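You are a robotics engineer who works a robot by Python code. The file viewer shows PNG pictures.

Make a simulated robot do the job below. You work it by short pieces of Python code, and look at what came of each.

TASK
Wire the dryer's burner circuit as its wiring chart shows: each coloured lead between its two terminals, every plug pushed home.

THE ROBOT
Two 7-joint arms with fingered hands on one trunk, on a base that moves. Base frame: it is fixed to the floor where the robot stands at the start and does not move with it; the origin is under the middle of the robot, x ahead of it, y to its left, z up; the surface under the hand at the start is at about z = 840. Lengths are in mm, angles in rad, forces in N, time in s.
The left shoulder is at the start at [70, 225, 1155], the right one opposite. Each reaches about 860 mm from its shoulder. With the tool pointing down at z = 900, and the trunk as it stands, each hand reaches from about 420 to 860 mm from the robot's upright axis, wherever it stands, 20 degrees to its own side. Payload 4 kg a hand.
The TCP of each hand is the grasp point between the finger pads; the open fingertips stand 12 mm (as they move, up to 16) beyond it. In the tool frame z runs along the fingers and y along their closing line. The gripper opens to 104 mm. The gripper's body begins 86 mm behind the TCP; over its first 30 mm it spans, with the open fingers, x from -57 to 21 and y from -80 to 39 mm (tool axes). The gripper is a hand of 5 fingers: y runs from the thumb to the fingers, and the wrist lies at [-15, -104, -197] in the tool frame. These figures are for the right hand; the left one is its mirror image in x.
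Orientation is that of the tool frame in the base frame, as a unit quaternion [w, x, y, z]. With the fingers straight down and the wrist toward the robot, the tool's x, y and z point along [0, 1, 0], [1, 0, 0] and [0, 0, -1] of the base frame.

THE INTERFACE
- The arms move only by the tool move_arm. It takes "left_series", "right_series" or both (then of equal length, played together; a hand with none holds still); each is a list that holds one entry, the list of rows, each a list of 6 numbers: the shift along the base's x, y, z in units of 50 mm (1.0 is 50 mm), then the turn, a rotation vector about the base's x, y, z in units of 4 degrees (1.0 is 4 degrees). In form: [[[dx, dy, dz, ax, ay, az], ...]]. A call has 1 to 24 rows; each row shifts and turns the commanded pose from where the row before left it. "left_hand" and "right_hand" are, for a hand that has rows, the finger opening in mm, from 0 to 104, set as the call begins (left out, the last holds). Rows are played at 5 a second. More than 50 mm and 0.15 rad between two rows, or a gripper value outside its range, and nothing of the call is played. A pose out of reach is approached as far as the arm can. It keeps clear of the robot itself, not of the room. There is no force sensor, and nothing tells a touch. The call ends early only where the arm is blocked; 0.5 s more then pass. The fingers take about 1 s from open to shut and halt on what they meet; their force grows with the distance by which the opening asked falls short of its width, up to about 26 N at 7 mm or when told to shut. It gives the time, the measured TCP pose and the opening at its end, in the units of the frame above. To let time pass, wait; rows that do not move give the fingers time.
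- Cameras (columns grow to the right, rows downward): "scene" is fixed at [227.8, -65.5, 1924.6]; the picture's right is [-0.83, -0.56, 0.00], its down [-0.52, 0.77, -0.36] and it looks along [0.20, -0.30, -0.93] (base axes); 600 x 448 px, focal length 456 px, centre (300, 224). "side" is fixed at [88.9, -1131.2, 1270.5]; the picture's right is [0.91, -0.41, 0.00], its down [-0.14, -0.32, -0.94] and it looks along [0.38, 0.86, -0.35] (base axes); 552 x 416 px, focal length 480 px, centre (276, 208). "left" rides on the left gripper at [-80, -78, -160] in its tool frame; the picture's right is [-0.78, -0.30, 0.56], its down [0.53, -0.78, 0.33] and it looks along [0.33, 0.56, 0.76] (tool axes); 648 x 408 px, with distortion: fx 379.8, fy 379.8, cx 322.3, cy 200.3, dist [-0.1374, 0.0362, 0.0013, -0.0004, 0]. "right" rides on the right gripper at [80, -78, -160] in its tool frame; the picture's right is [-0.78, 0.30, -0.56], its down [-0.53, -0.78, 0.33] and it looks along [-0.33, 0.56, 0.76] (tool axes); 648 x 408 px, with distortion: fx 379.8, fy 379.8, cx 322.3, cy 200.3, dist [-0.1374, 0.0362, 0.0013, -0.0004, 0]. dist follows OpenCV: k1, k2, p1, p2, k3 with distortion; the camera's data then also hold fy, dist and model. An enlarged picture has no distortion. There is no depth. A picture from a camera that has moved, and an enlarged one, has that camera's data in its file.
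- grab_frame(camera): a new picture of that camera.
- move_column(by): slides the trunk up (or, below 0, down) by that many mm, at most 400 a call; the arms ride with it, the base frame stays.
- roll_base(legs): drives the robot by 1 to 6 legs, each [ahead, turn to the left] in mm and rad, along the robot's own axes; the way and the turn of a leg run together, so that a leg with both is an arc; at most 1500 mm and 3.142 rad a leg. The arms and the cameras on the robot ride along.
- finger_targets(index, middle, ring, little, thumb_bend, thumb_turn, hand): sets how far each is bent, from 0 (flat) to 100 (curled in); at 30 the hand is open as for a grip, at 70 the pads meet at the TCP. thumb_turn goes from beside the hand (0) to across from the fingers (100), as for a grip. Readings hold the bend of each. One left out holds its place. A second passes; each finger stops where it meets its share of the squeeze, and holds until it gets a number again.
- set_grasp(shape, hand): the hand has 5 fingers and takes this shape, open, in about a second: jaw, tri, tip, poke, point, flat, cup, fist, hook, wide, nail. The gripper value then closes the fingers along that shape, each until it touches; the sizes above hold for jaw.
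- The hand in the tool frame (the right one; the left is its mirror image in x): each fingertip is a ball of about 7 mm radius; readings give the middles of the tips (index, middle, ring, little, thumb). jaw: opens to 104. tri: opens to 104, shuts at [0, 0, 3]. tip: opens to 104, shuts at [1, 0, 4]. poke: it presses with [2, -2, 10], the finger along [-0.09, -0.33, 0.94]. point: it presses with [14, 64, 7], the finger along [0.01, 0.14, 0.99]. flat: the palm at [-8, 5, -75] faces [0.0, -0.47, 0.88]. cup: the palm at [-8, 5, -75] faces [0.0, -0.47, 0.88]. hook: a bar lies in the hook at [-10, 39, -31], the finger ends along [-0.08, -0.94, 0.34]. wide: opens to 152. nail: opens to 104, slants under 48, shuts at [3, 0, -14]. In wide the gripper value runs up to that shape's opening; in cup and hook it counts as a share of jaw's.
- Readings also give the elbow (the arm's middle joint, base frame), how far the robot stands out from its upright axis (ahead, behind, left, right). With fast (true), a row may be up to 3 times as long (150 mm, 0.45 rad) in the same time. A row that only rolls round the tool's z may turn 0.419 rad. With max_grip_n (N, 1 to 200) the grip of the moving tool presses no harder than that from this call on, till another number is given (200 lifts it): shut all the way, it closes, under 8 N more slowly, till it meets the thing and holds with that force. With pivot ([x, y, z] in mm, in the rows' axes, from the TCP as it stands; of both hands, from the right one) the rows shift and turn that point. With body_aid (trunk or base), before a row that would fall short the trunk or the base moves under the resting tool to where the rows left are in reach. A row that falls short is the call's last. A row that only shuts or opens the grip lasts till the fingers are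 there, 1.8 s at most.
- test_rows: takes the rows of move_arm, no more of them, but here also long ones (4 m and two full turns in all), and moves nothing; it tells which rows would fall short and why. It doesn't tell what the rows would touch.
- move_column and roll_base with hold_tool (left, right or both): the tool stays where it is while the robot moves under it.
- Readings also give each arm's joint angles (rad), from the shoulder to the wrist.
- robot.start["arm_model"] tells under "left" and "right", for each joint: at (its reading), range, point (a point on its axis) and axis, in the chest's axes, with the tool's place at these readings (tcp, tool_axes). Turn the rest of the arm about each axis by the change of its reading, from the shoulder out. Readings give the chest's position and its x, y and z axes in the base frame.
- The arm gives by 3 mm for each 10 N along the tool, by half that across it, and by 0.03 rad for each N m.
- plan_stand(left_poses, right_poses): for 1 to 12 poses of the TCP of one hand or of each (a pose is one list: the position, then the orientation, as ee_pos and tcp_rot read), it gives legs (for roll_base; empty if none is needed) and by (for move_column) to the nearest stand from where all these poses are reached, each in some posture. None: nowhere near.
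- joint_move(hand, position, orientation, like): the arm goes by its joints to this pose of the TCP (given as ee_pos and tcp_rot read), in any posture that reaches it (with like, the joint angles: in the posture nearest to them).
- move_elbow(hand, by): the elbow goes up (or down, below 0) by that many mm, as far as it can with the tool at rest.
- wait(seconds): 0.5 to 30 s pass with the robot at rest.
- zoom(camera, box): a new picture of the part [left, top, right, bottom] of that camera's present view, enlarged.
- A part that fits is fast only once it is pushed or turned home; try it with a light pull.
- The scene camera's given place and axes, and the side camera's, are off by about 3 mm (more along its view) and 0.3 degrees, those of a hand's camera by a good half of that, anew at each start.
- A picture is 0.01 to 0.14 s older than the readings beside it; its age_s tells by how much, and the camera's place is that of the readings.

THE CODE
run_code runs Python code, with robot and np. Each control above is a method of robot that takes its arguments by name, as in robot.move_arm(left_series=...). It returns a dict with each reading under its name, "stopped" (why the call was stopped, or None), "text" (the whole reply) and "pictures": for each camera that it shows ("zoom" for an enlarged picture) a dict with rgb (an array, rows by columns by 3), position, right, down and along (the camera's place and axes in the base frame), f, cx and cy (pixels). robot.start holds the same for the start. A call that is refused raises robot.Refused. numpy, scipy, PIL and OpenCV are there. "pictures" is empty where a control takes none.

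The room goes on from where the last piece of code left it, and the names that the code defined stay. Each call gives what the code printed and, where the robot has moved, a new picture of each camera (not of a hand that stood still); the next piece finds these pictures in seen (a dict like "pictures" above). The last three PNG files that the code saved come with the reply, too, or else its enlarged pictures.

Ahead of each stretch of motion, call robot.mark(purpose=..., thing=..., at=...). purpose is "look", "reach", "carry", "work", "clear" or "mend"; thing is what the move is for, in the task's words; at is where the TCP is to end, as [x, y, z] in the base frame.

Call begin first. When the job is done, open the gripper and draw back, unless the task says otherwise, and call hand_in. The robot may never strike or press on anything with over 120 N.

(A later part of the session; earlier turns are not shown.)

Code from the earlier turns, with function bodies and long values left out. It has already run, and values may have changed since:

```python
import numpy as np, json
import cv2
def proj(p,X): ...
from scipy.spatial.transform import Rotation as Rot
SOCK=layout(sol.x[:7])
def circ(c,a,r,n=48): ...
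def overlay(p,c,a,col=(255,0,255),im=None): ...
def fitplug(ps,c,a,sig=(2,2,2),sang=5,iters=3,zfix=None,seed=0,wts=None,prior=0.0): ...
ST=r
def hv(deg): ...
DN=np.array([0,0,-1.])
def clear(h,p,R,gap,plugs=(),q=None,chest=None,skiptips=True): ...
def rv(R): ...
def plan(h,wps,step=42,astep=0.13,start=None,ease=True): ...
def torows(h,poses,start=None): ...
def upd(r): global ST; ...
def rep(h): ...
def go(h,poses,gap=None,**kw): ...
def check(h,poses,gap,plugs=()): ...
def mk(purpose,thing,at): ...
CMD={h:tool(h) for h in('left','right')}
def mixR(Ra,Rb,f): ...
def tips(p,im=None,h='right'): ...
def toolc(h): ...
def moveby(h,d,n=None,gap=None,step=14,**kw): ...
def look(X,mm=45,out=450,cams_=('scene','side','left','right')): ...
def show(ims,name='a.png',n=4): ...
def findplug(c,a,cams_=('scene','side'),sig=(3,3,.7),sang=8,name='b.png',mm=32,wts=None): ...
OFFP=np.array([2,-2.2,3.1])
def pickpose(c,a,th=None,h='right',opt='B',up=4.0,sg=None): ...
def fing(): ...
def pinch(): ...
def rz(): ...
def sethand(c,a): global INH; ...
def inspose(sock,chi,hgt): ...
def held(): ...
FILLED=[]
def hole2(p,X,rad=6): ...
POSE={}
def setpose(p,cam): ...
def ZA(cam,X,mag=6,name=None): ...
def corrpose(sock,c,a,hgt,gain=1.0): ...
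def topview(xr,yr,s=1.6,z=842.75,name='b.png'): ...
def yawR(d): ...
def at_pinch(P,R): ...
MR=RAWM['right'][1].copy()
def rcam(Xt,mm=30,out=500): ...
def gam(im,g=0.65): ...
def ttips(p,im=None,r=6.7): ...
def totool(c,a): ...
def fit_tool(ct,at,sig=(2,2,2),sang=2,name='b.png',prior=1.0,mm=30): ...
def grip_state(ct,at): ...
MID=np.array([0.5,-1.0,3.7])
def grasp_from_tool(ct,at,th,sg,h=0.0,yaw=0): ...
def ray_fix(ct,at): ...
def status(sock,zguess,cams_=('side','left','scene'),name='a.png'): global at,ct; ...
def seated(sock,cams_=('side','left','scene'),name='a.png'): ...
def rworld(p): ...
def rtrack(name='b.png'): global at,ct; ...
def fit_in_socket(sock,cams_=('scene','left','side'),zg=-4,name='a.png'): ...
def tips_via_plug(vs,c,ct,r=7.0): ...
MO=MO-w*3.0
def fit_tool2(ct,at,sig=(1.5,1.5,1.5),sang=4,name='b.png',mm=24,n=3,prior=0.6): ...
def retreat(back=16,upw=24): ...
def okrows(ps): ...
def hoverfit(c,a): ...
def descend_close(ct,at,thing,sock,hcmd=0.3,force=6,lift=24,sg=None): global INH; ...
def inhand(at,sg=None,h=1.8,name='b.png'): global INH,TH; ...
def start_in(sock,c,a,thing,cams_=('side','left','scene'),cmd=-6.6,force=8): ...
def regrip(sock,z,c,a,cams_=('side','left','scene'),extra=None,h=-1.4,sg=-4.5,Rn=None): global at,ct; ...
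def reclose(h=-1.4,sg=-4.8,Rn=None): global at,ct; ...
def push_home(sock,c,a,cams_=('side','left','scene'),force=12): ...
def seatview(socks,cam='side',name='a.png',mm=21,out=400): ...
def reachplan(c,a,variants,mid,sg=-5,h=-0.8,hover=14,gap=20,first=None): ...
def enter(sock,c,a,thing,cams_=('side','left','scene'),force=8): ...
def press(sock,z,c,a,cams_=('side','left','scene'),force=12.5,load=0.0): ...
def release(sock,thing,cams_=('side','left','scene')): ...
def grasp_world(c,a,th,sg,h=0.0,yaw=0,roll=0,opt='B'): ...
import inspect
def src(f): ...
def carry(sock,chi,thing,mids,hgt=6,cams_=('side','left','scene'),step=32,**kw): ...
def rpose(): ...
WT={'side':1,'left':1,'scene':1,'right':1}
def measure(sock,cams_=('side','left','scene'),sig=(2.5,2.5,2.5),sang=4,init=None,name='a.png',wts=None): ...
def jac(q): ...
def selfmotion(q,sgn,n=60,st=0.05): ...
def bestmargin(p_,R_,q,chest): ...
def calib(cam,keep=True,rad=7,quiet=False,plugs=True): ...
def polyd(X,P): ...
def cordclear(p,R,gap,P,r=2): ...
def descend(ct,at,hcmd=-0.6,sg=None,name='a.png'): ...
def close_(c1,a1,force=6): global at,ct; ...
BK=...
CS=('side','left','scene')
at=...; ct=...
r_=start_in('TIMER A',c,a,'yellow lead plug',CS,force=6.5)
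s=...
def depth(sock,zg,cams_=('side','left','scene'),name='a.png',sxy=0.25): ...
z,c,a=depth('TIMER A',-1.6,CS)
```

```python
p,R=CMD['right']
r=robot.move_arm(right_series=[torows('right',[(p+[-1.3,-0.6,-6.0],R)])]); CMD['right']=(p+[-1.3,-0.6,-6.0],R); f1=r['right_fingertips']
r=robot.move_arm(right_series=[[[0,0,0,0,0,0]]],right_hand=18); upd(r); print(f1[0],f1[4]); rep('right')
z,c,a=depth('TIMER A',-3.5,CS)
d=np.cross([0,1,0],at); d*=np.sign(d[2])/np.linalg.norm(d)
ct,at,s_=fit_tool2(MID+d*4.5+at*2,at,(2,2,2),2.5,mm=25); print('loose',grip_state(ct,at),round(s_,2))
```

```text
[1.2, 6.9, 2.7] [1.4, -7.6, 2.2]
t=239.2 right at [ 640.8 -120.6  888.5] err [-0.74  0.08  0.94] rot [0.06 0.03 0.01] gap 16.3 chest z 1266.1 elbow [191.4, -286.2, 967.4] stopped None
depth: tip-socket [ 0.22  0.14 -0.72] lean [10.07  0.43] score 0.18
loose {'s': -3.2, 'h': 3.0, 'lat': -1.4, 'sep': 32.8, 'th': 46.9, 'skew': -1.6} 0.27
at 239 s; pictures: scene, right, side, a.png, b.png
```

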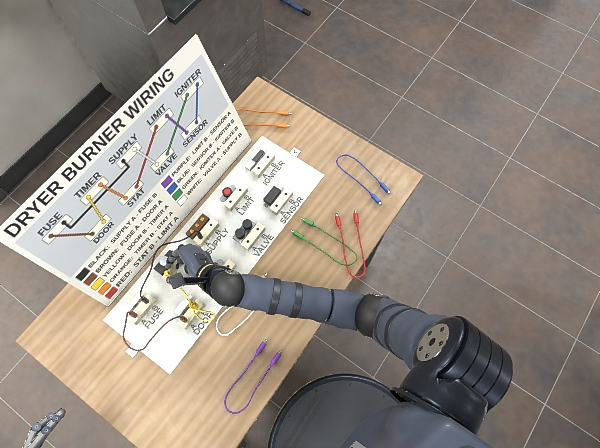

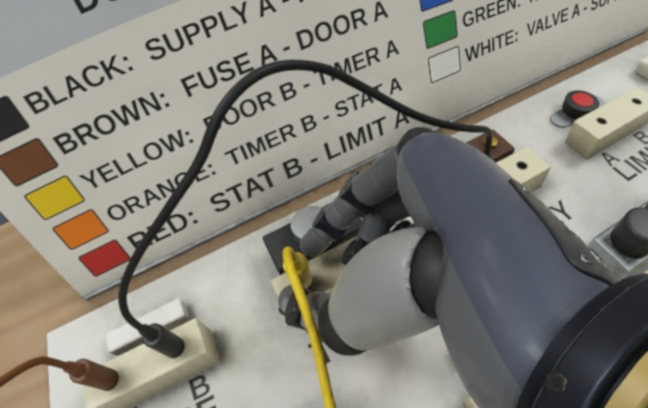

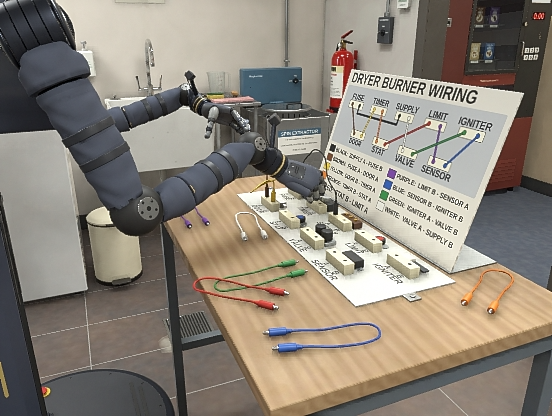

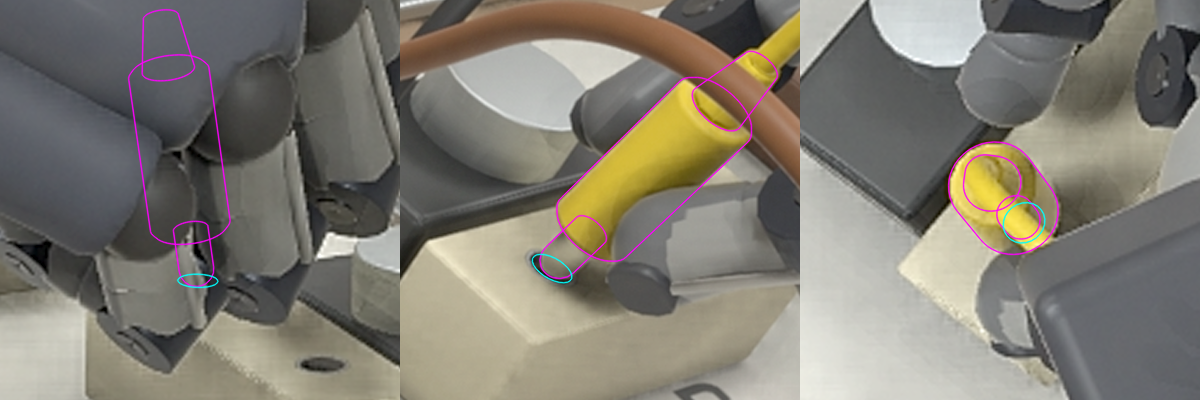

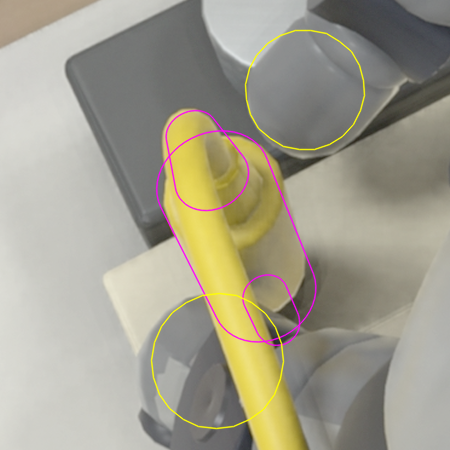

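```python
S=SOCK['TIMER A']
calib('right',False); o_=POSE['right']; A=o_[1]@MR.T; o=o_[0]-A@MO; print('tool vs CMD-OFFP',o-(CMD['right'][0]-OFFP),np.degrees(rv(A@CMD['right'][1].T)))
vs=look(S+[0,0,20],24,500,('left','scene','right')); POSE.pop('right')
for sd,a0 in enumerate(([.17,0,-1],[.17,.1,-1],[.15,.2,-1])):
    a0=np.array(a0)/np.linalg.norm(a0)
    c_,a_,s_=fitplug(vs,S-a0*21.3,a0,(.4,.4,1),3,piv=S,prior=0.3,seed=sd); print(c_+a_*22.3-S,np.degrees(a_[:2]),round(s_,3))
show([overlay(p,c_,a_,im=gam(p['rgb'],.7)) for p in vs]+[gam(p['rgb'],.7) for p in vs],'a.png',3)
print(grip_state(A.T@(c_-o),A.T@a_))
```

```text
calib right [-1.66 -0.34 -1.75  0.06  0.23  0.09] {'SUPPLY B': 0.0, 'LIMIT A': 0.0, 'LIMIT B': 0.0}
tool vs CMD-OFFP [ 2.37 -1.38 -2.18] [0.08 0.08 0.09]
[ 0.08  0.01 -0.64] [ 9.87 -0.06] 0.329
[ 0.06  0.09 -0.63] [9.84 0.13] 0.328
[ 0.08  0.1  -0.63] [9.89 0.17] 0.328
{'s': 4.5, 'h': 1.3, 'lat': -3.8, 'sep': 32.8, 'th': 36.4, 'skew': 8.9}
at 239 s; pictures: a.png
```

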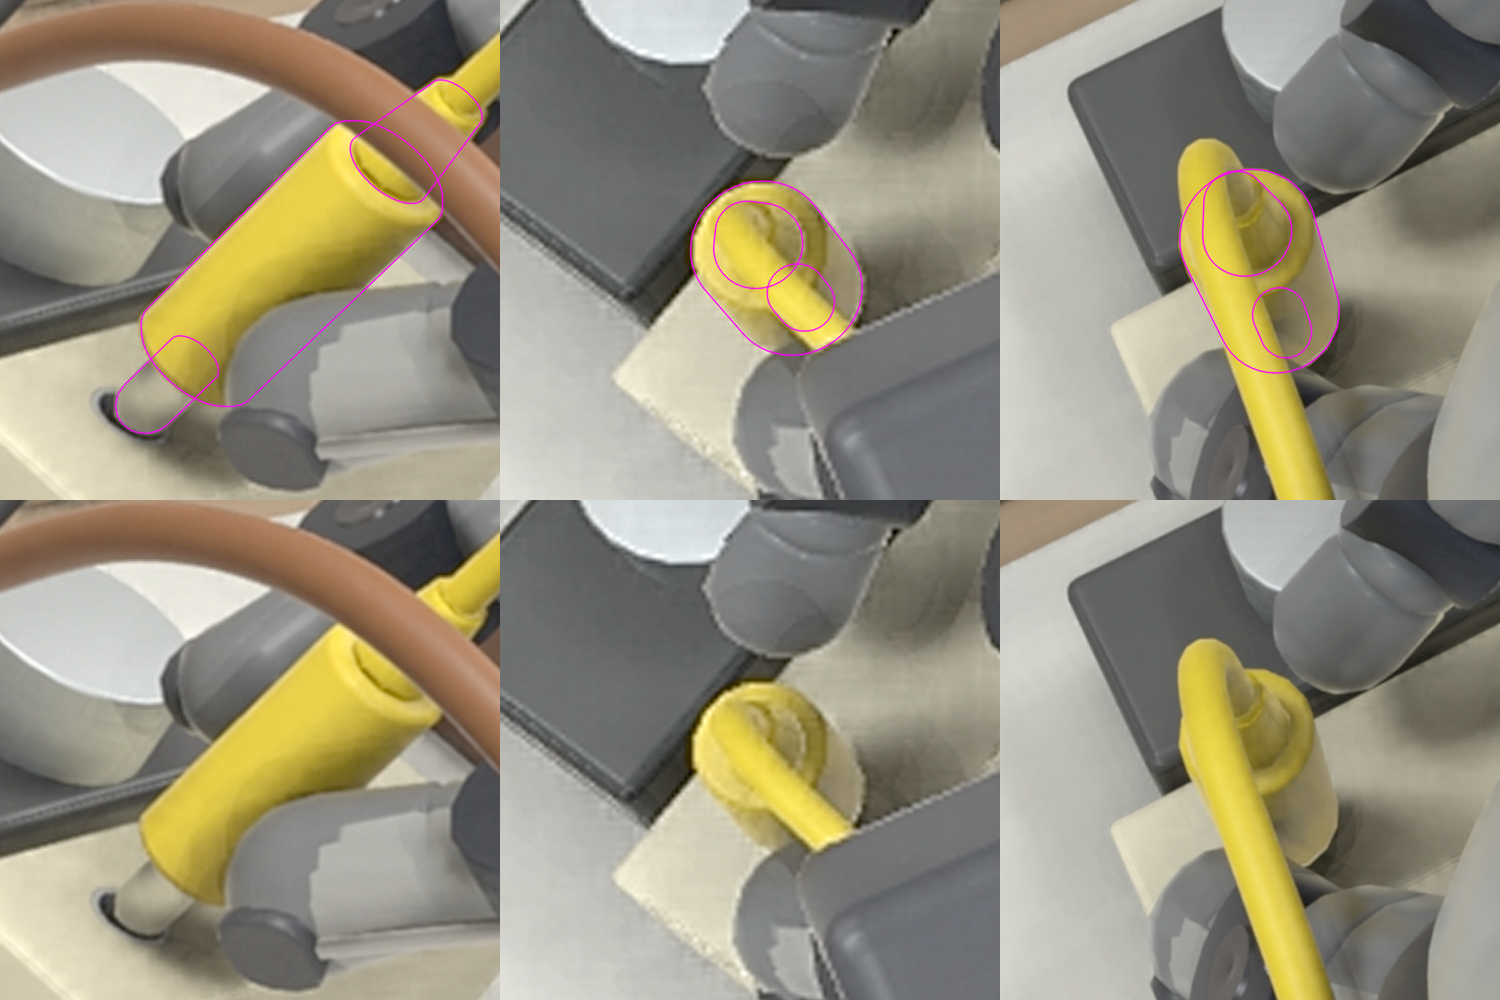

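```python
c,a=c_,a_
p,R=CMD['right']; c0=A.T@(c-o); a0=R.T@a
ct,at,s_=fit_tool2(c0,a0,(1,1,1),1,mm=25,prior=1.0); print(grip_state(ct,at),s_,ct-c0, ST['right_fingertips'][0],ST['right_fingertips'][4])
print('CMD-based',grip_state(R.T@(c+OFFP-p),a0))
```

```text
{'s': 4.6, 'h': 1.4, 'lat': -3.8, 'sep': 32.8, 'th': 36.8, 'skew': 8.6} 0.36933343445735467 [ 0.18 -0.01  0.02] [0.8, 15.9, 3.8] [0.0, -16.9, 2.6]
CMD-based {'s': 2.0, 'h': 1.6, 'lat': -1.0, 'sep': 32.8, 'th': 36.4, 'skew': 8.8}
at 239 s; pictures: b.png
```

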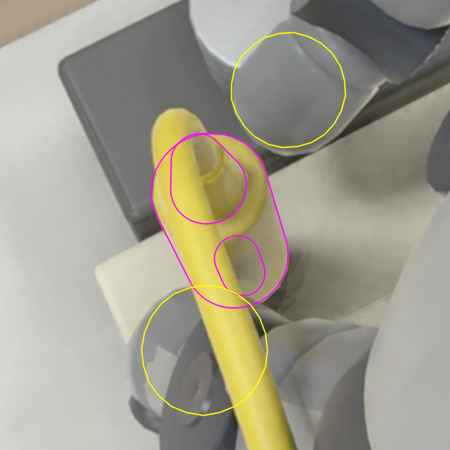

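```python
p,R=CMD['right']; aw=R@at; dw=np.cross(R[:,1],aw); dw*=np.sign(dw@R[:,2])/np.linalg.norm(dw); dh=np.r_[dw[:2],0]/np.linalg.norm(dw[:2])
mk('mend','yellow lead plug',p+dh*2.2)
go('right',[(p+dh*2.2,R)])
c1,a1,s_=fit_tool2(ct-R.T@dh*1.5,at,(1,1,1),2,'a.png',mm=25,prior=1.0); g=grip_state(c1,a1); print(g,s_)
if -2<g['h']<1.2:
    g=close_(c1,a1,5.5); z,c,a=depth('TIMER A',-0.8,('left','scene'),sxy=0.5)
```

```text
t=239.7 right at [ 640.9 -119.9  888.6] err [-2.2  -0.77  1.04] rot [ 0.29 -0.15 -0.05] gap 16.4 chest z 1266.1 elbow [193.0, -283.3, 965.9] stopped None
{'s': 4.5, 'h': -0.4, 'lat': -4.5, 'sep': 32.8, 'th': 36.6, 'skew': 7.9} 0.347074634567975
t=241.2 right at [ 640.8 -119.7  888.6] err [-2.3  -0.57  1.04] rot [ 0.12 -0.11  0.03] gap 6.7 chest z 1266.1 elbow [193.0, -283.3, 965.9] stopped None
  tips [1.1, 10.5, 3.4] [-0.5, -12.0, 2.8] gap 6.7 pinchCMD [ 645.19 -116.91  884.94]
closed {'s': 4.2, 'h': -2.0, 'lat': -2.0, 'sep': 22.6, 'th': 33.6, 'skew': 1.1} 0.24
depth: tip-socket [-0.42  0.11 -0.58] lean [0.2  0.62] score 0.12
at 241 s; pictures: scene, right, side, b.png, a.png
```

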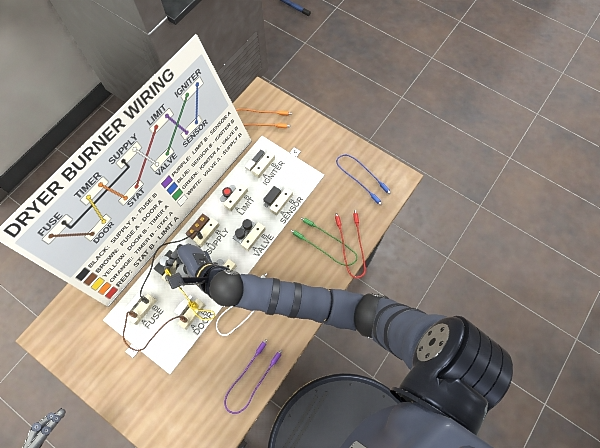

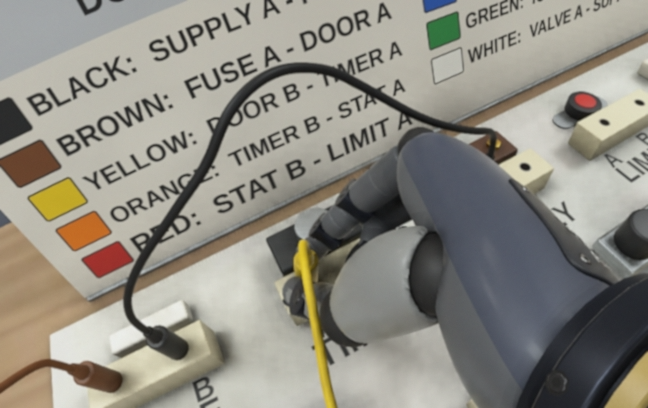

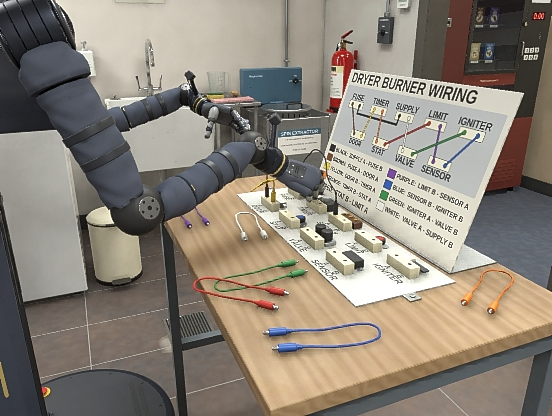

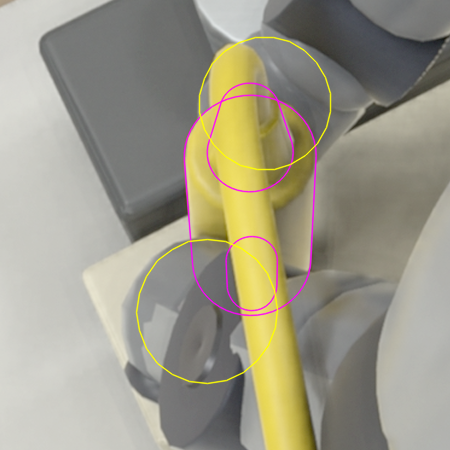

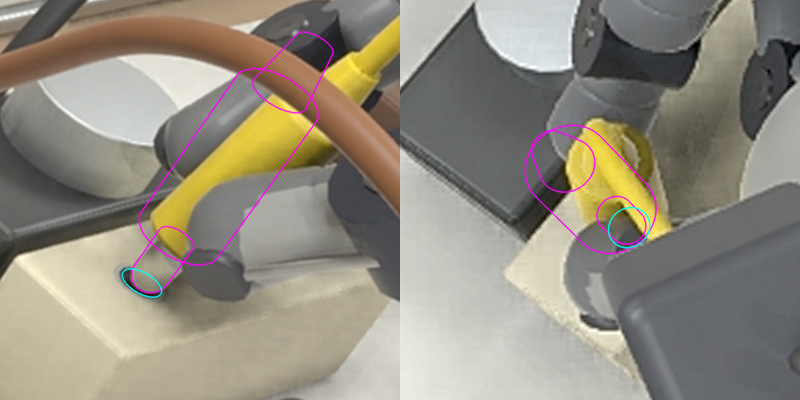

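```python
p,R=CMD['right']; a0=R@at; print(np.degrees(a0[:2]))
vs=look(S+[0,0,20],24,500,('left','scene'))
best=None
for sd in range(3):
    r_=fitplug(vs,S-a0*21.6,a0,(.4,.4,.7),3,piv=S,prior=0.3,seed=sd); print(r_[0]+r_[1]*22.3-S,np.degrees(r_[1][:2]),round(r_[2],3))
    if best is None or r_[2]>best[2]: best=r_
c,a,_=best
show([overlay(p_,c,a,im=gam(p_['rgb'],.7)) for p_ in vs],'a.png',3)
ct,at,s_=fit_tool2(ct,R.T@a,(1,1,1),0.7,mm=22,prior=1.0); print(grip_state(ct,at),s_)
```

```text
[6.49 7.59]
[ 0.05  0.04 -0.69] [7.88 6.96] 0.272
[ 0.04  0.05 -0.7 ] [7.86 6.97] 0.272
[ 0.04  0.06 -0.69] [7.86 6.98] 0.272
{'s': 4.4, 'h': -1.9, 'lat': -1.7, 'sep': 22.6, 'th': 33.2, 'skew': 2.4} 0.24574524591147787
at 241 s; pictures: a.png, b.png
```

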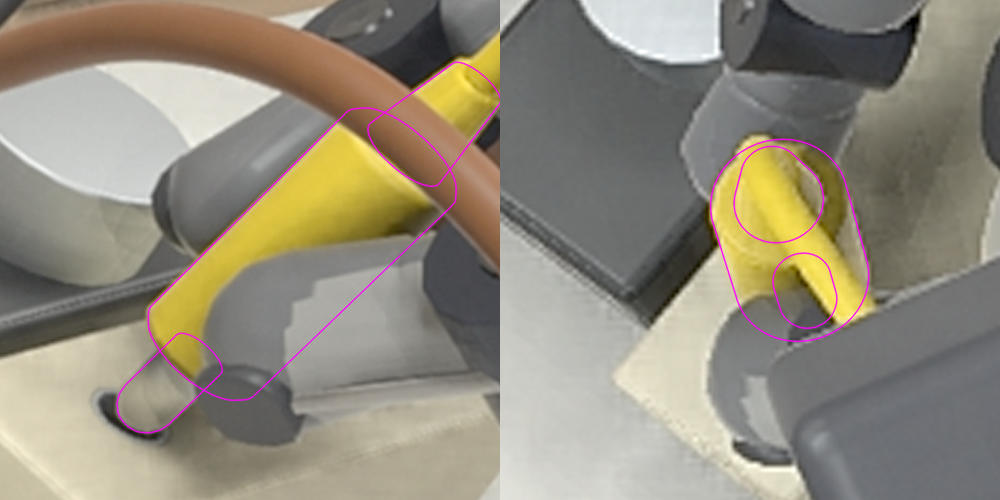

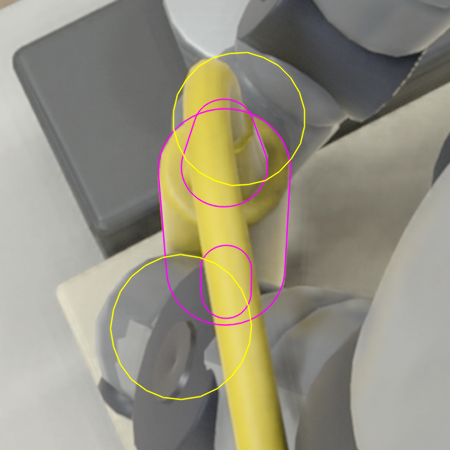

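```python
pa,Ra=corrpose('TIMER A',c,a,-1.1,0.5); pb,Rb=corrpose('TIMER A',c,a,-1.8)
ps=[(pa,Ra),(pb,Rb),(pb-[0,0,2.5],Rb),(pb-[0,0,5],Rb)]
print(check('right',ps,12,FILLED),cordclear(ps[-1][0]-OFFP,Rb,12,BK))
mk('work','yellow lead plug',pb-[0,0,8]); go('right',ps); fing()
WT['side']=0.15; z,c,a=depth('TIMER A',-3.3,CS); rtrack(); print(grip_state(ct,at))
```

```text
(4, 0.58, {'table': (44.1, 1, 3), 'chart': (56.8, 1, 3), 'blocks': (13.7, 1, 3), 'plugs': (37.9, 14, 0)}) (17.2, 15)
t=242.5 right at [ 645.3 -117.9  884.8] err [-0.83 -1.44  2.91] rot [-0.05 -0.36  0.01] gap 6.8 chest z 1266.2 elbow [228.9, -287.4, 985.2] stopped None
  tips [0.7, 8.5, 4.2] [-0.4, -12.6, 3.0] gap 6.8 pinchCMD [ 647.82 -114.59  878.76]
depth: tip-socket [ 0.21  0.11 -3.09] lean [-0.22 -0.14] score 0.11
  in-hand shift [ 0.31 -0.03  0.16] turn 1.1 th 32.9 score 0.27
{'s': 4.9, 'h': -1.8, 'lat': -0.6, 'sep': 21.2, 'th': 32.9, 'skew': 1.3}
at 244 s; pictures: scene, right, side, a.png, b.png
```

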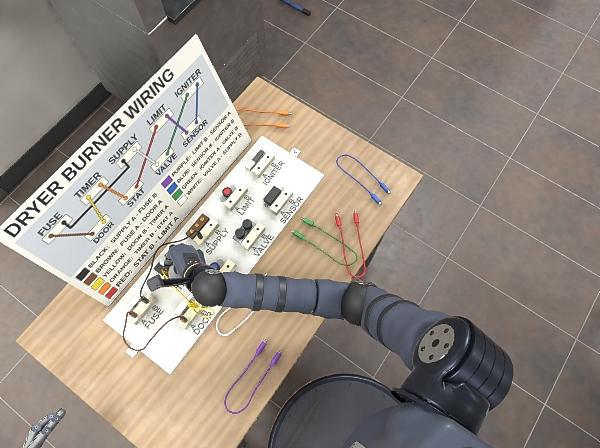

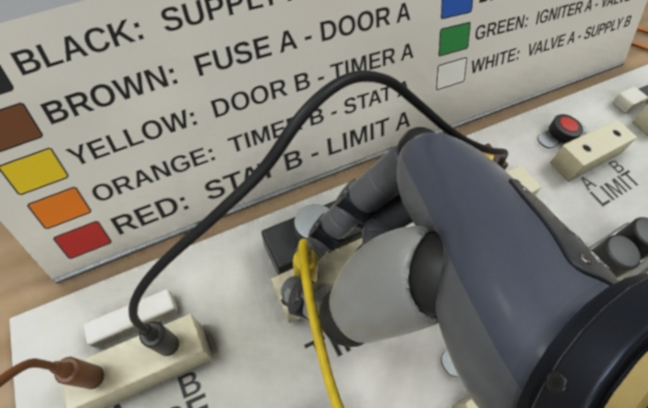

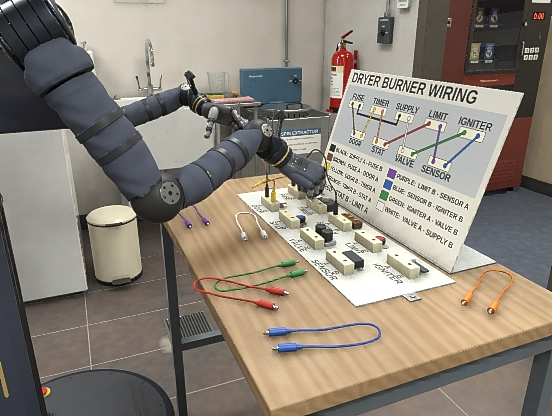

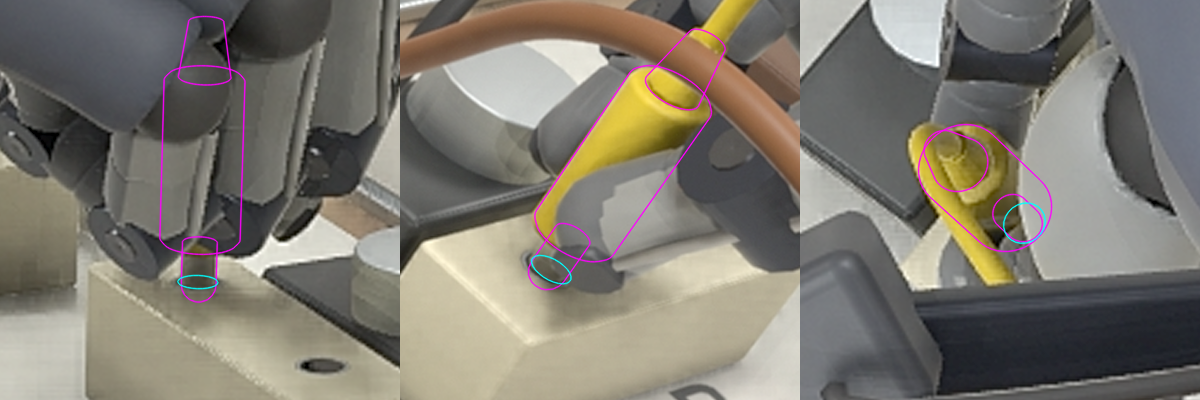

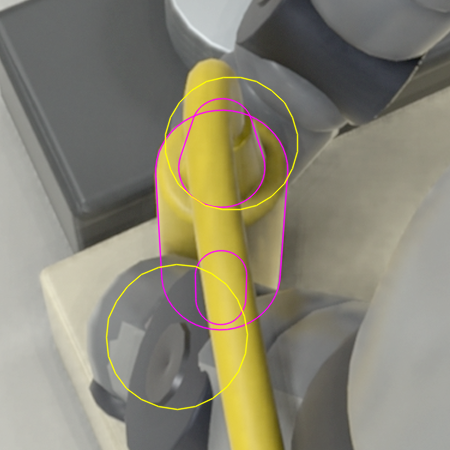

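```python
moveby('right',[0,0,-3.0],1,gap=0,max_grip_n=8); fing()
z,c,a=depth('TIMER A',-4,CS,name=None or 'a.png'); rtrack()
if z<-3.5:
    moveby('right',[0,0,0],1,gap=18)
    z,c,a=depth('TIMER A',z,CS)
    R=CMD['right'][1]; ct,at,s_=fit_tool2(ct+R.T@[0,0,3],R.T@a,(1.5,1.5,1.5),1.5,mm=25); print('loose',grip_state(ct,at),round(s_,2))
```

```text
t=244.2 right at [ 644.7 -117.6  883.9] err [-1.43 -1.14  5.01] rot [-0.05 -0.36  0.01] gap 6.5 chest z 1266.2 elbow [228.8, -287.4, 984.7] stopped None
  tips [0.7, 8.5, 4.2] [1.1, -12.1, 2.9] gap 6.5 pinchCMD [ 647.82 -114.59  875.76]
depth: tip-socket [ 0.15  0.1  -4.67] lean [-1.52 -1.  ] score 0.1
  in-hand shift [ 0.08 -0.12  0.1 ] turn 1.4 th 33.8 score 0.27
t=245.5 right at [ 644.8 -116.7  879.2] err [-1.33 -0.24  0.31] rot [-0.01 -0.46  0.  ] gap 17.7 chest z 1266.0 elbow [228.8, -287.4, 984.7] stopped None
depth: tip-socket [ 0.32 -0.04 -3.88] lean [ 3.55 -1.71] score 0.12
loose {'s': 8.1, 'h': -2.4, 'lat': -2.7, 'sep': 32.5, 'th': 31.6, 'skew': 4.7} 0.36
at 246 s; pictures: scene, right, side, a.png, b.png
```

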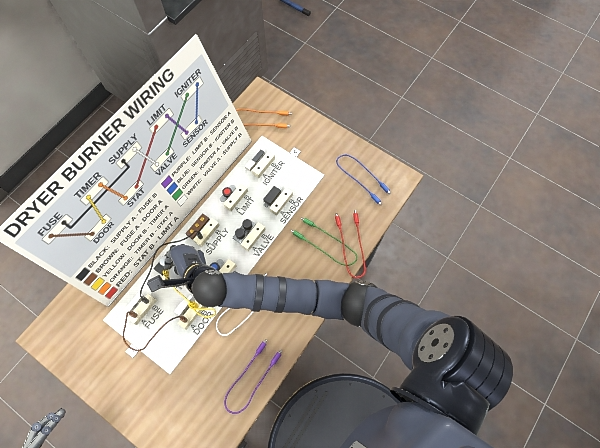

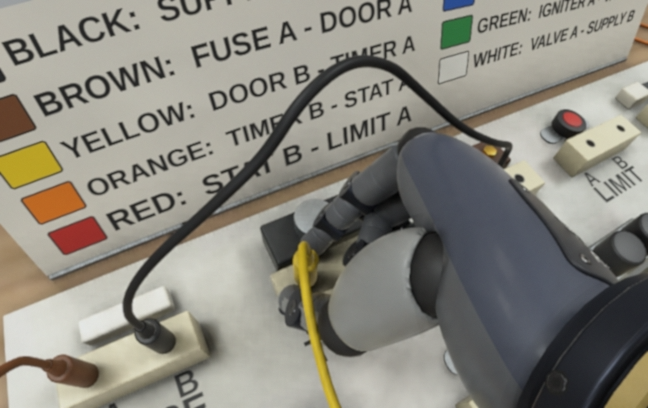

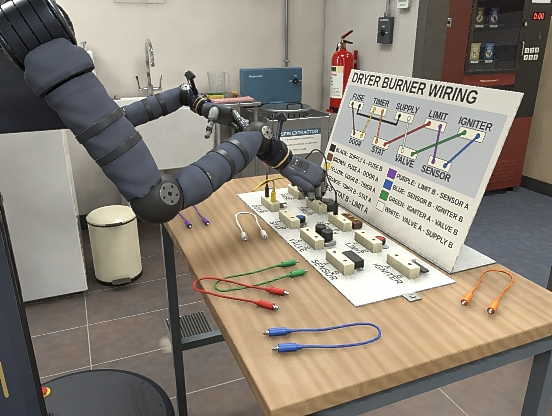

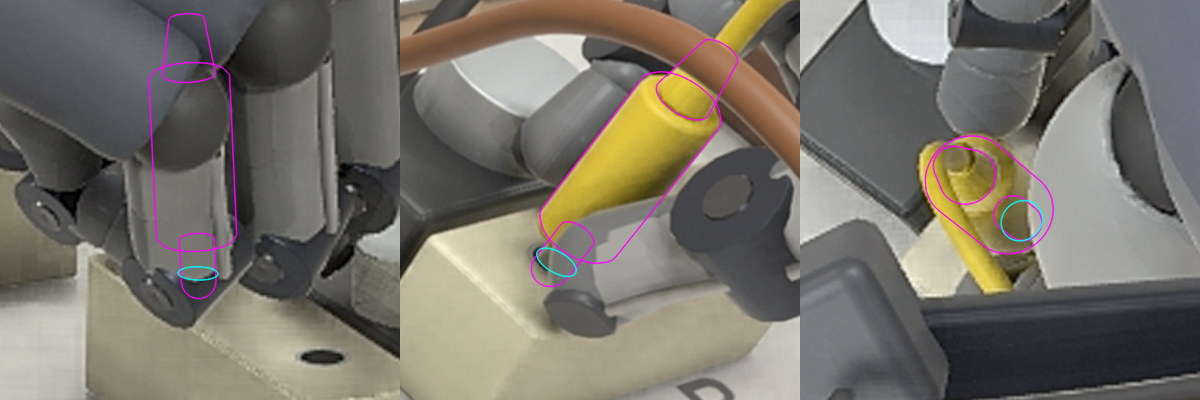

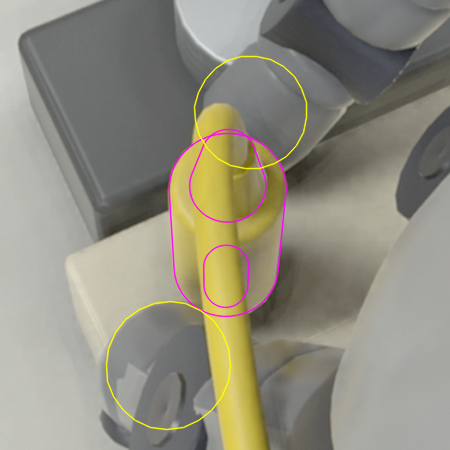

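```python
def reclose(h=-0.3,sg=-4.6,Rn=None,lo=-1.2,hi=0.4):
    global ct,at
    p,R=CMD['right']; cw=p+R@ct; aw=R@at; Rn=R if Rn is None else Rn
    dw=np.cross(Rn[:,1],aw); dw*=np.sign(dw@Rn[:,2])/np.linalg.norm(dw)
    p1=cw+aw*sg-dw*h-Rn@MID
    go('right',plan('right',[(p1,Rn)],step=6,astep=0.07,ease=False))
    c1,a1,s_=fit_tool2(Rn.T@(cw-p1),Rn.T@aw,(1,1,1),1,'a.png',n=2); g=grip_state(c1,a1); print('astride',g,round(s_,2))
    if not lo<g['h']<hi:
        d=dw*(g['h']-h)*0.9; go('right',[(p1+d,Rn)])
        c1,a1,s_=fit_tool2(c1-Rn.T@d,a1,(1,1,1),1,'a.png',n=2); g=grip_state(c1,a1); print('astride',g,round(s_,2))
    ct,at=c1,a1
    if not lo-0.3<g['h']<hi+0.3: return None
    return close_(c1,a1,6)
g=reclose()
if g: z,c,a=depth('TIMER A',-3.9,CS,name='a.png')
```

```text
t=246.6 right at [ 640.7 -117.4  892.4] err [-2.39 -0.78  0.64] rot [-0.05 -0.36  0.01] gap 16.9 chest z 1266.0 elbow [227.2, -288.1, 982.3] stopped None
astride {'s': -4.3, 'h': 0.4, 'lat': 0.1, 'sep': 33.4, 'th': 31.5, 'skew': 5.1} 0.36
t=247.0 right at [ 643.  -116.8  891.7] err [-0.54 -0.62 -0.08] rot [-0.01 -0.46  0.  ] gap 16.9 chest z 1266.0 elbow [227.8, -288.3, 982.1] stopped None
astride {'s': -4.5, 'h': -0.3, 'lat': -0.1, 'sep': 33.4, 'th': 31.4, 'skew': 5.6} 0.35
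t=248.3 right at [ 643.4 -117.4  891.7] err [-0.14 -1.22 -0.08] rot [-0.01 -0.46  0.  ] gap 2.1 chest z 1266.1 elbow [227.8, -288.3, 982.1] stopped None
  tips [1.1, 10.3, 5.5] [-0.2, -12.7, 3.2] gap 2.1 pinchCMD [ 645.24 -114.31  888.65]
closed {'s': -4.3, 'h': -1.0, 'lat': 0.9, 'sep': 23.2, 'th': 32.2, 'skew': 6.7} 0.26
depth: tip-socket [ 0.21 -0.14 -3.86] lean [ 4.37 -2.98] score 0.11
at 248 s; pictures: scene, right, side, b.png, a.png
```

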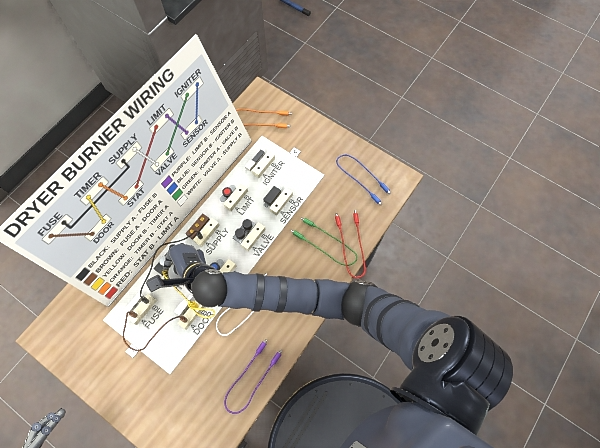

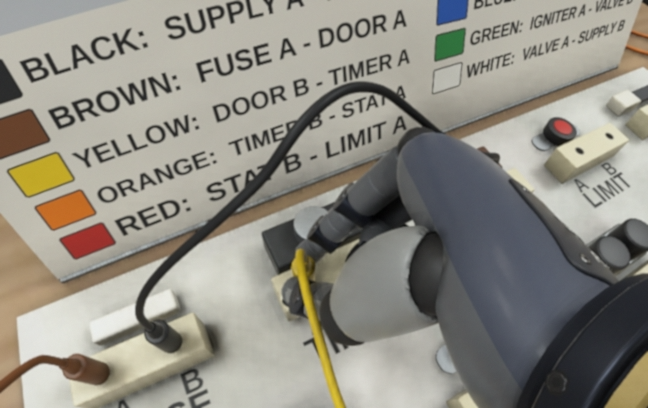

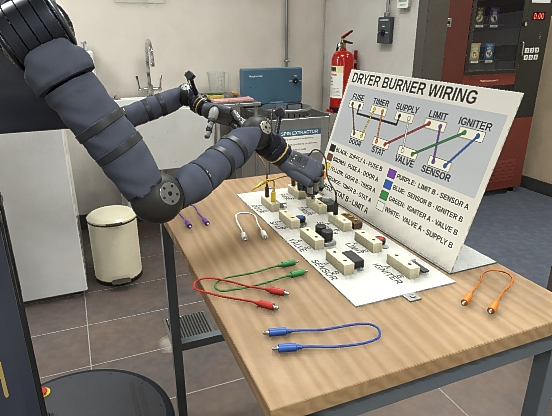

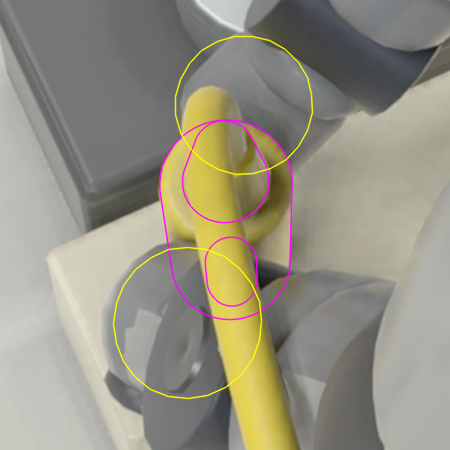

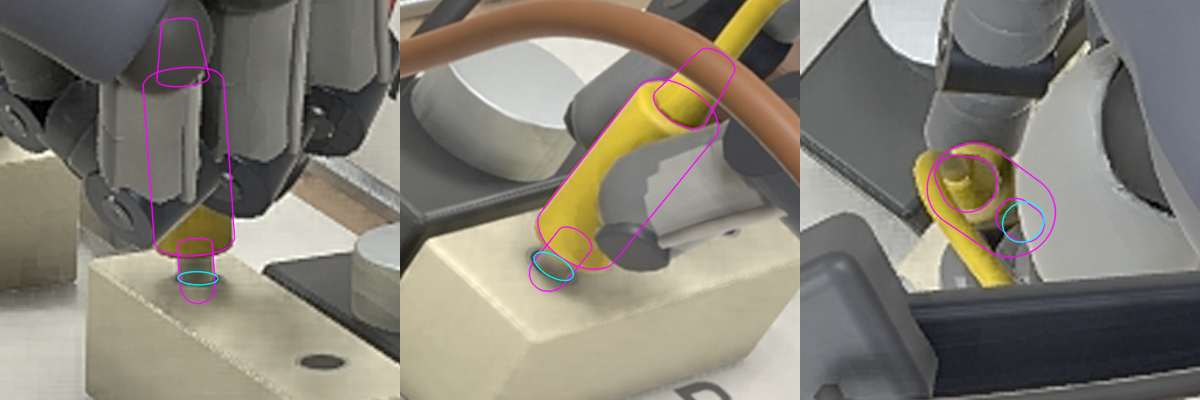

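```python
mk('work','yellow lead plug',CMD['right'][0]-[0,0,8])
zz=press('TIMER A',z,c,a,CS)
```

```text
t=249.4 right at [ 642.5 -113.3  887.7] err [-2.79  4.08  3.11] rot [ 0.2  -0.57  0.33] gap 0.3 chest z 1266.8 elbow [228.3, -284.7, 983.2] stopped None
depth: tip-socket [ 0.16 -0.07 -5.6 ] lean [ 0.65 -0.34] score 0.05
  in-hand shift [-0.31  0.52 -0.39] turn 1.5 th 30.8 score 0.14
  overtravel 1.5 sep 10.3 dx 9.7
SLIP
at 249 s; pictures: scene, right, side, a.png, b.png
```

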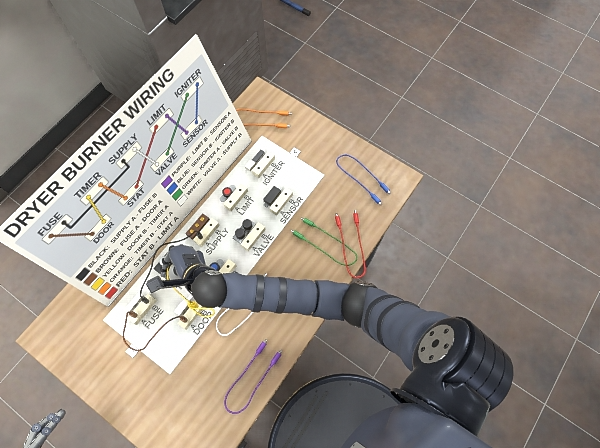

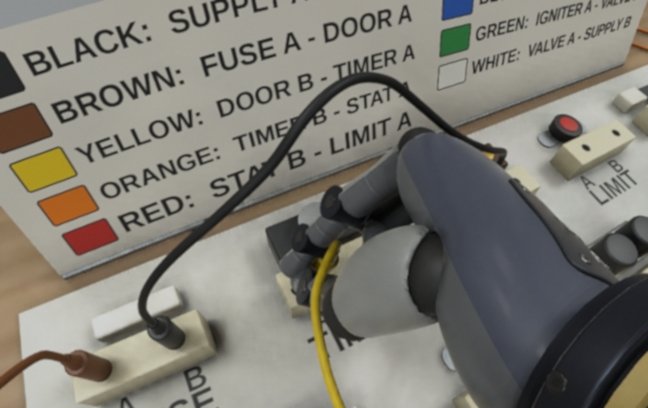

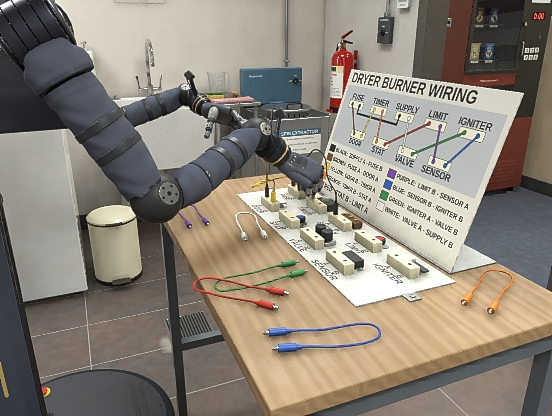

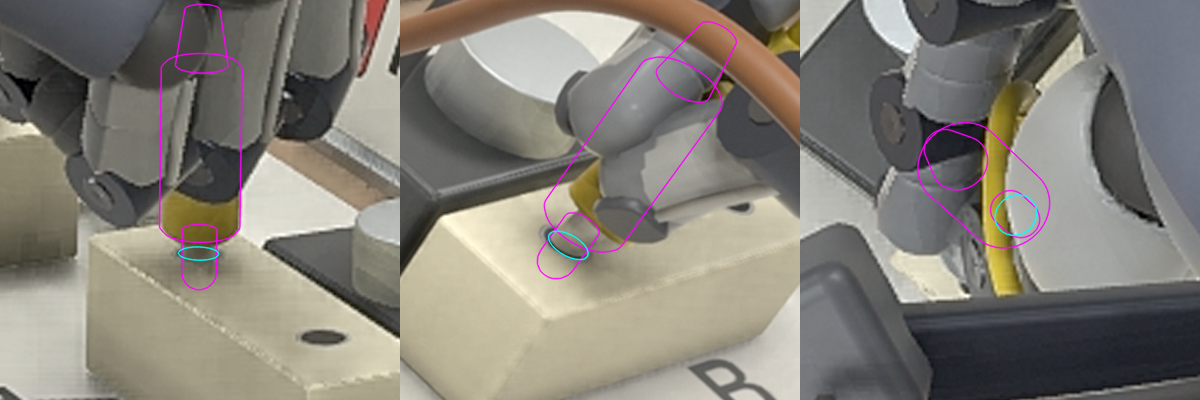

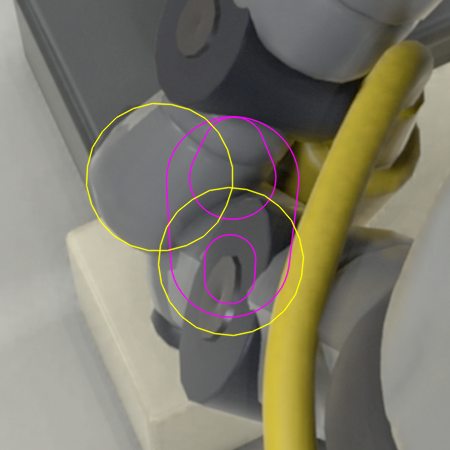

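```python
mk('mend','yellow lead plug',CMD['right'][0])
moveby('right',[0,0,0],1,gap=20); fing()
vs=look(S+[0,0,14],28,450,('side','left','scene'))
best=None
for sd,(l,z0) in enumerate(((0,-4.5),(5,-4.5),(10,-4),(15,-3.5))):
    a0=DN+np.radians(l)*hv(55); a0/=np.linalg.norm(a0)
    r_=fitplug(vs,S-a0*(22.3+z0),a0,(.3,.3,1.5),3,piv=S,prior=0.3,seed=sd,wts=[.2,1,1]); print(r_[0]+r_[1]*22.3-S,np.degrees(r_[1][:2]),round(r_[2],3))
    if best is None or r_[2]>best[2]: best=r_
c,a,_=best
show([overlay(p_,c,a,im=gam(p_['rgb'],.7)) for p_ in vs],'a.png',3)
c0,a0=totool(c,a); ct,at,s_=fit_tool2(c0,a0,(1.5,1.5,1.5),1.5,mm=25,prior=1.0); print(grip_state(ct,at),s_)
```

```text
t=250.7 right at [ 643.9 -118.   883.7] err [-1.39 -0.62 -0.89] rot [-0.05 -0.36  0.01] gap 19.2 chest z 1266.0 elbow [228.5, -288.2, 983.9] stopped None
  tips [0.3, 17.6, 4.8] [0.5, -17.7, 2.6] gap 19.2 pinchCMD [ 646.99 -115.51  881.46]
[ 0.33 -0.04 -1.92] [ 7.93 -0.06] 0.146
[ 0.08  0.01 -1.81] [7.5  0.04] 0.148
[ 0.25  0.12 -3.71] [5.54 6.9 ] 0.131
[ 0.18  0.33 -3.75] [5.2 7.7] 0.127
{'s': 4.7, 'h': -1.7, 'lat': -3.3, 'sep': 35.4, 'th': 27.6, 'skew': 6.9} 0.33756480338204736
at 251 s; pictures: scene, right, side, a.png, b.png
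```

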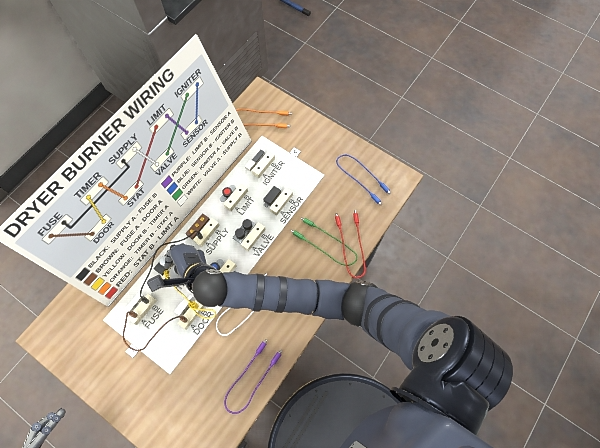

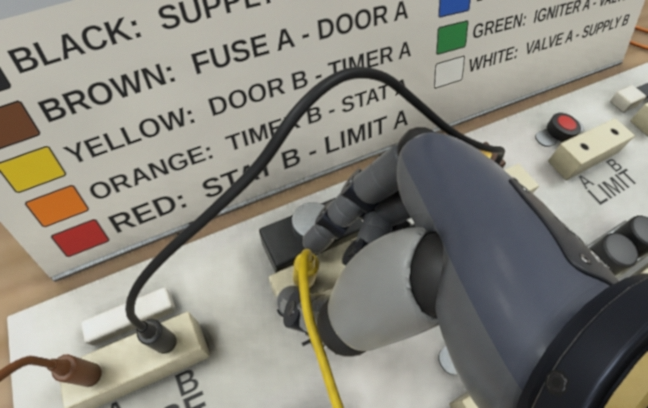

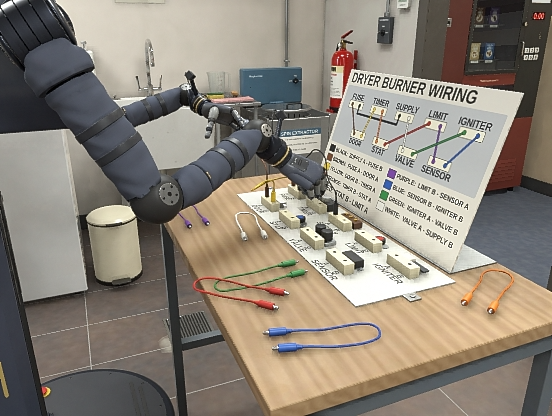

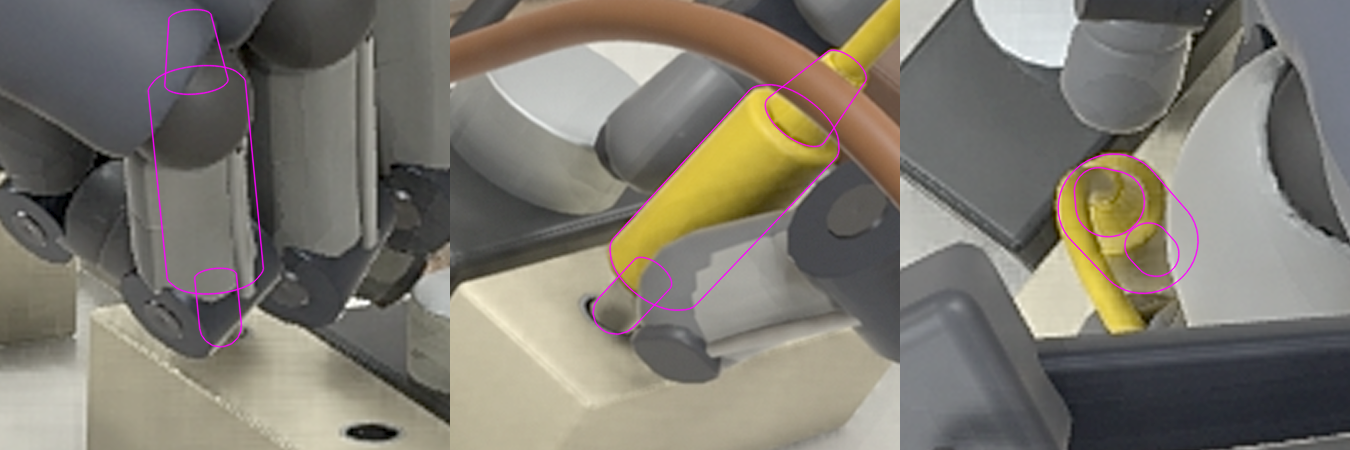

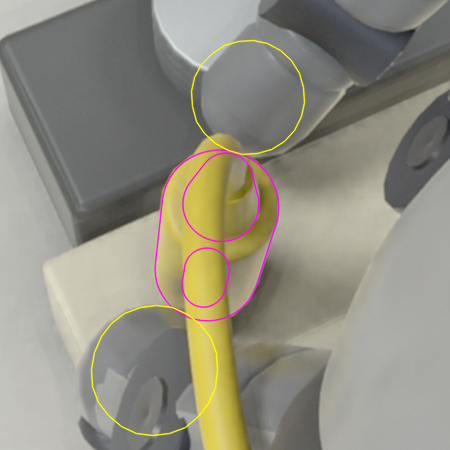

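```python
p,R=CMD['right']; aw=R@at; tgt=np.array([-np.sin(np.radians(35)),0.04,np.cos(np.radians(35))]); tgt/=np.linalg.norm(tgt)
Rn=Rot.from_rotvec(np.cross(R@tgt,aw)).as_matrix()@R; print(np.degrees(rv(Rn@R.T)))
pe=p+R@ct-Rn@MID+aw*-4.6; print(clear('right',pe-OFFP,Rn,20,FILLED))
g=reclose(0.0,-4.4,Rn,lo=-0.8,hi=0.6)
if g:
    vs=look(S+[0,0,18],26,400,('side','left','scene')); a0=CMD['right'][1]@at
    c,a,s_=fitplug(vs,S-a0*20.5,a0,(.3,.3,1),2.5,piv=S,prior=0.3,wts=[.2,1,1]); print(c+a*22.3-S,np.degrees(a[:2]),round(s_,3))
    show([overlay(p_,c,a,im=gam(p_['rgb'],.7)) for p_ in vs],'c.png',3)
```

```text
[ 1.87 -8.46  0.13]
{'table': (47.1, 13), 'chart': (66.7, 1), 'blocks': (23.3, 13), 'plugs': (35.2, 5)}
t=251.7 right at [ 640.5 -118.   893.7] err [-0.97 -0.21  0.74] rot [-0.22  0.07 -0.05] gap 18.4 chest z 1266.0 elbow [204.1, -296.5, 973.4] stopped None
astride {'s': -6.2, 'h': -1.1, 'lat': -1.6, 'sep': 34.0, 'th': 32.9, 'skew': 4.3} 0.34
t=252.1 right at [ 639.7 -117.6  892.7] err [-1.07  0.88 -0.17] rot [-0.22  0.07 -0.05] gap 18.4 chest z 1266.0 elbow [201.0, -298.8, 972.7] stopped None
astride {'s': -6.7, 'h': -0.9, 'lat': -1.5, 'sep': 34.0, 'th': 33.0, 'skew': 5.5} 0.36
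t=253.6 right at [ 639.5 -117.7  892.9] err [-1.27  0.78  0.03] rot [-0.22  0.07 -0.05] gap 3.2 chest z 1266.0 elbow [201.0, -298.8, 972.7] stopped None
  tips [1.3, 10.6, 5.7] [-0.3, -11.4, 2.7] gap 3.2 pinchCMD [ 642.9  -116.51  890.08]
closed {'s': -4.9, 'h': -1.8, 'lat': -0.2, 'sep': 22.3, 'th': 27.9, 'skew': -2.5} 0.18
[ 0.09  0.15 -1.45] [10.09  5.16] 0.163
at 254 s; pictures: scene, right, side, a.png, b.png, c.png
```

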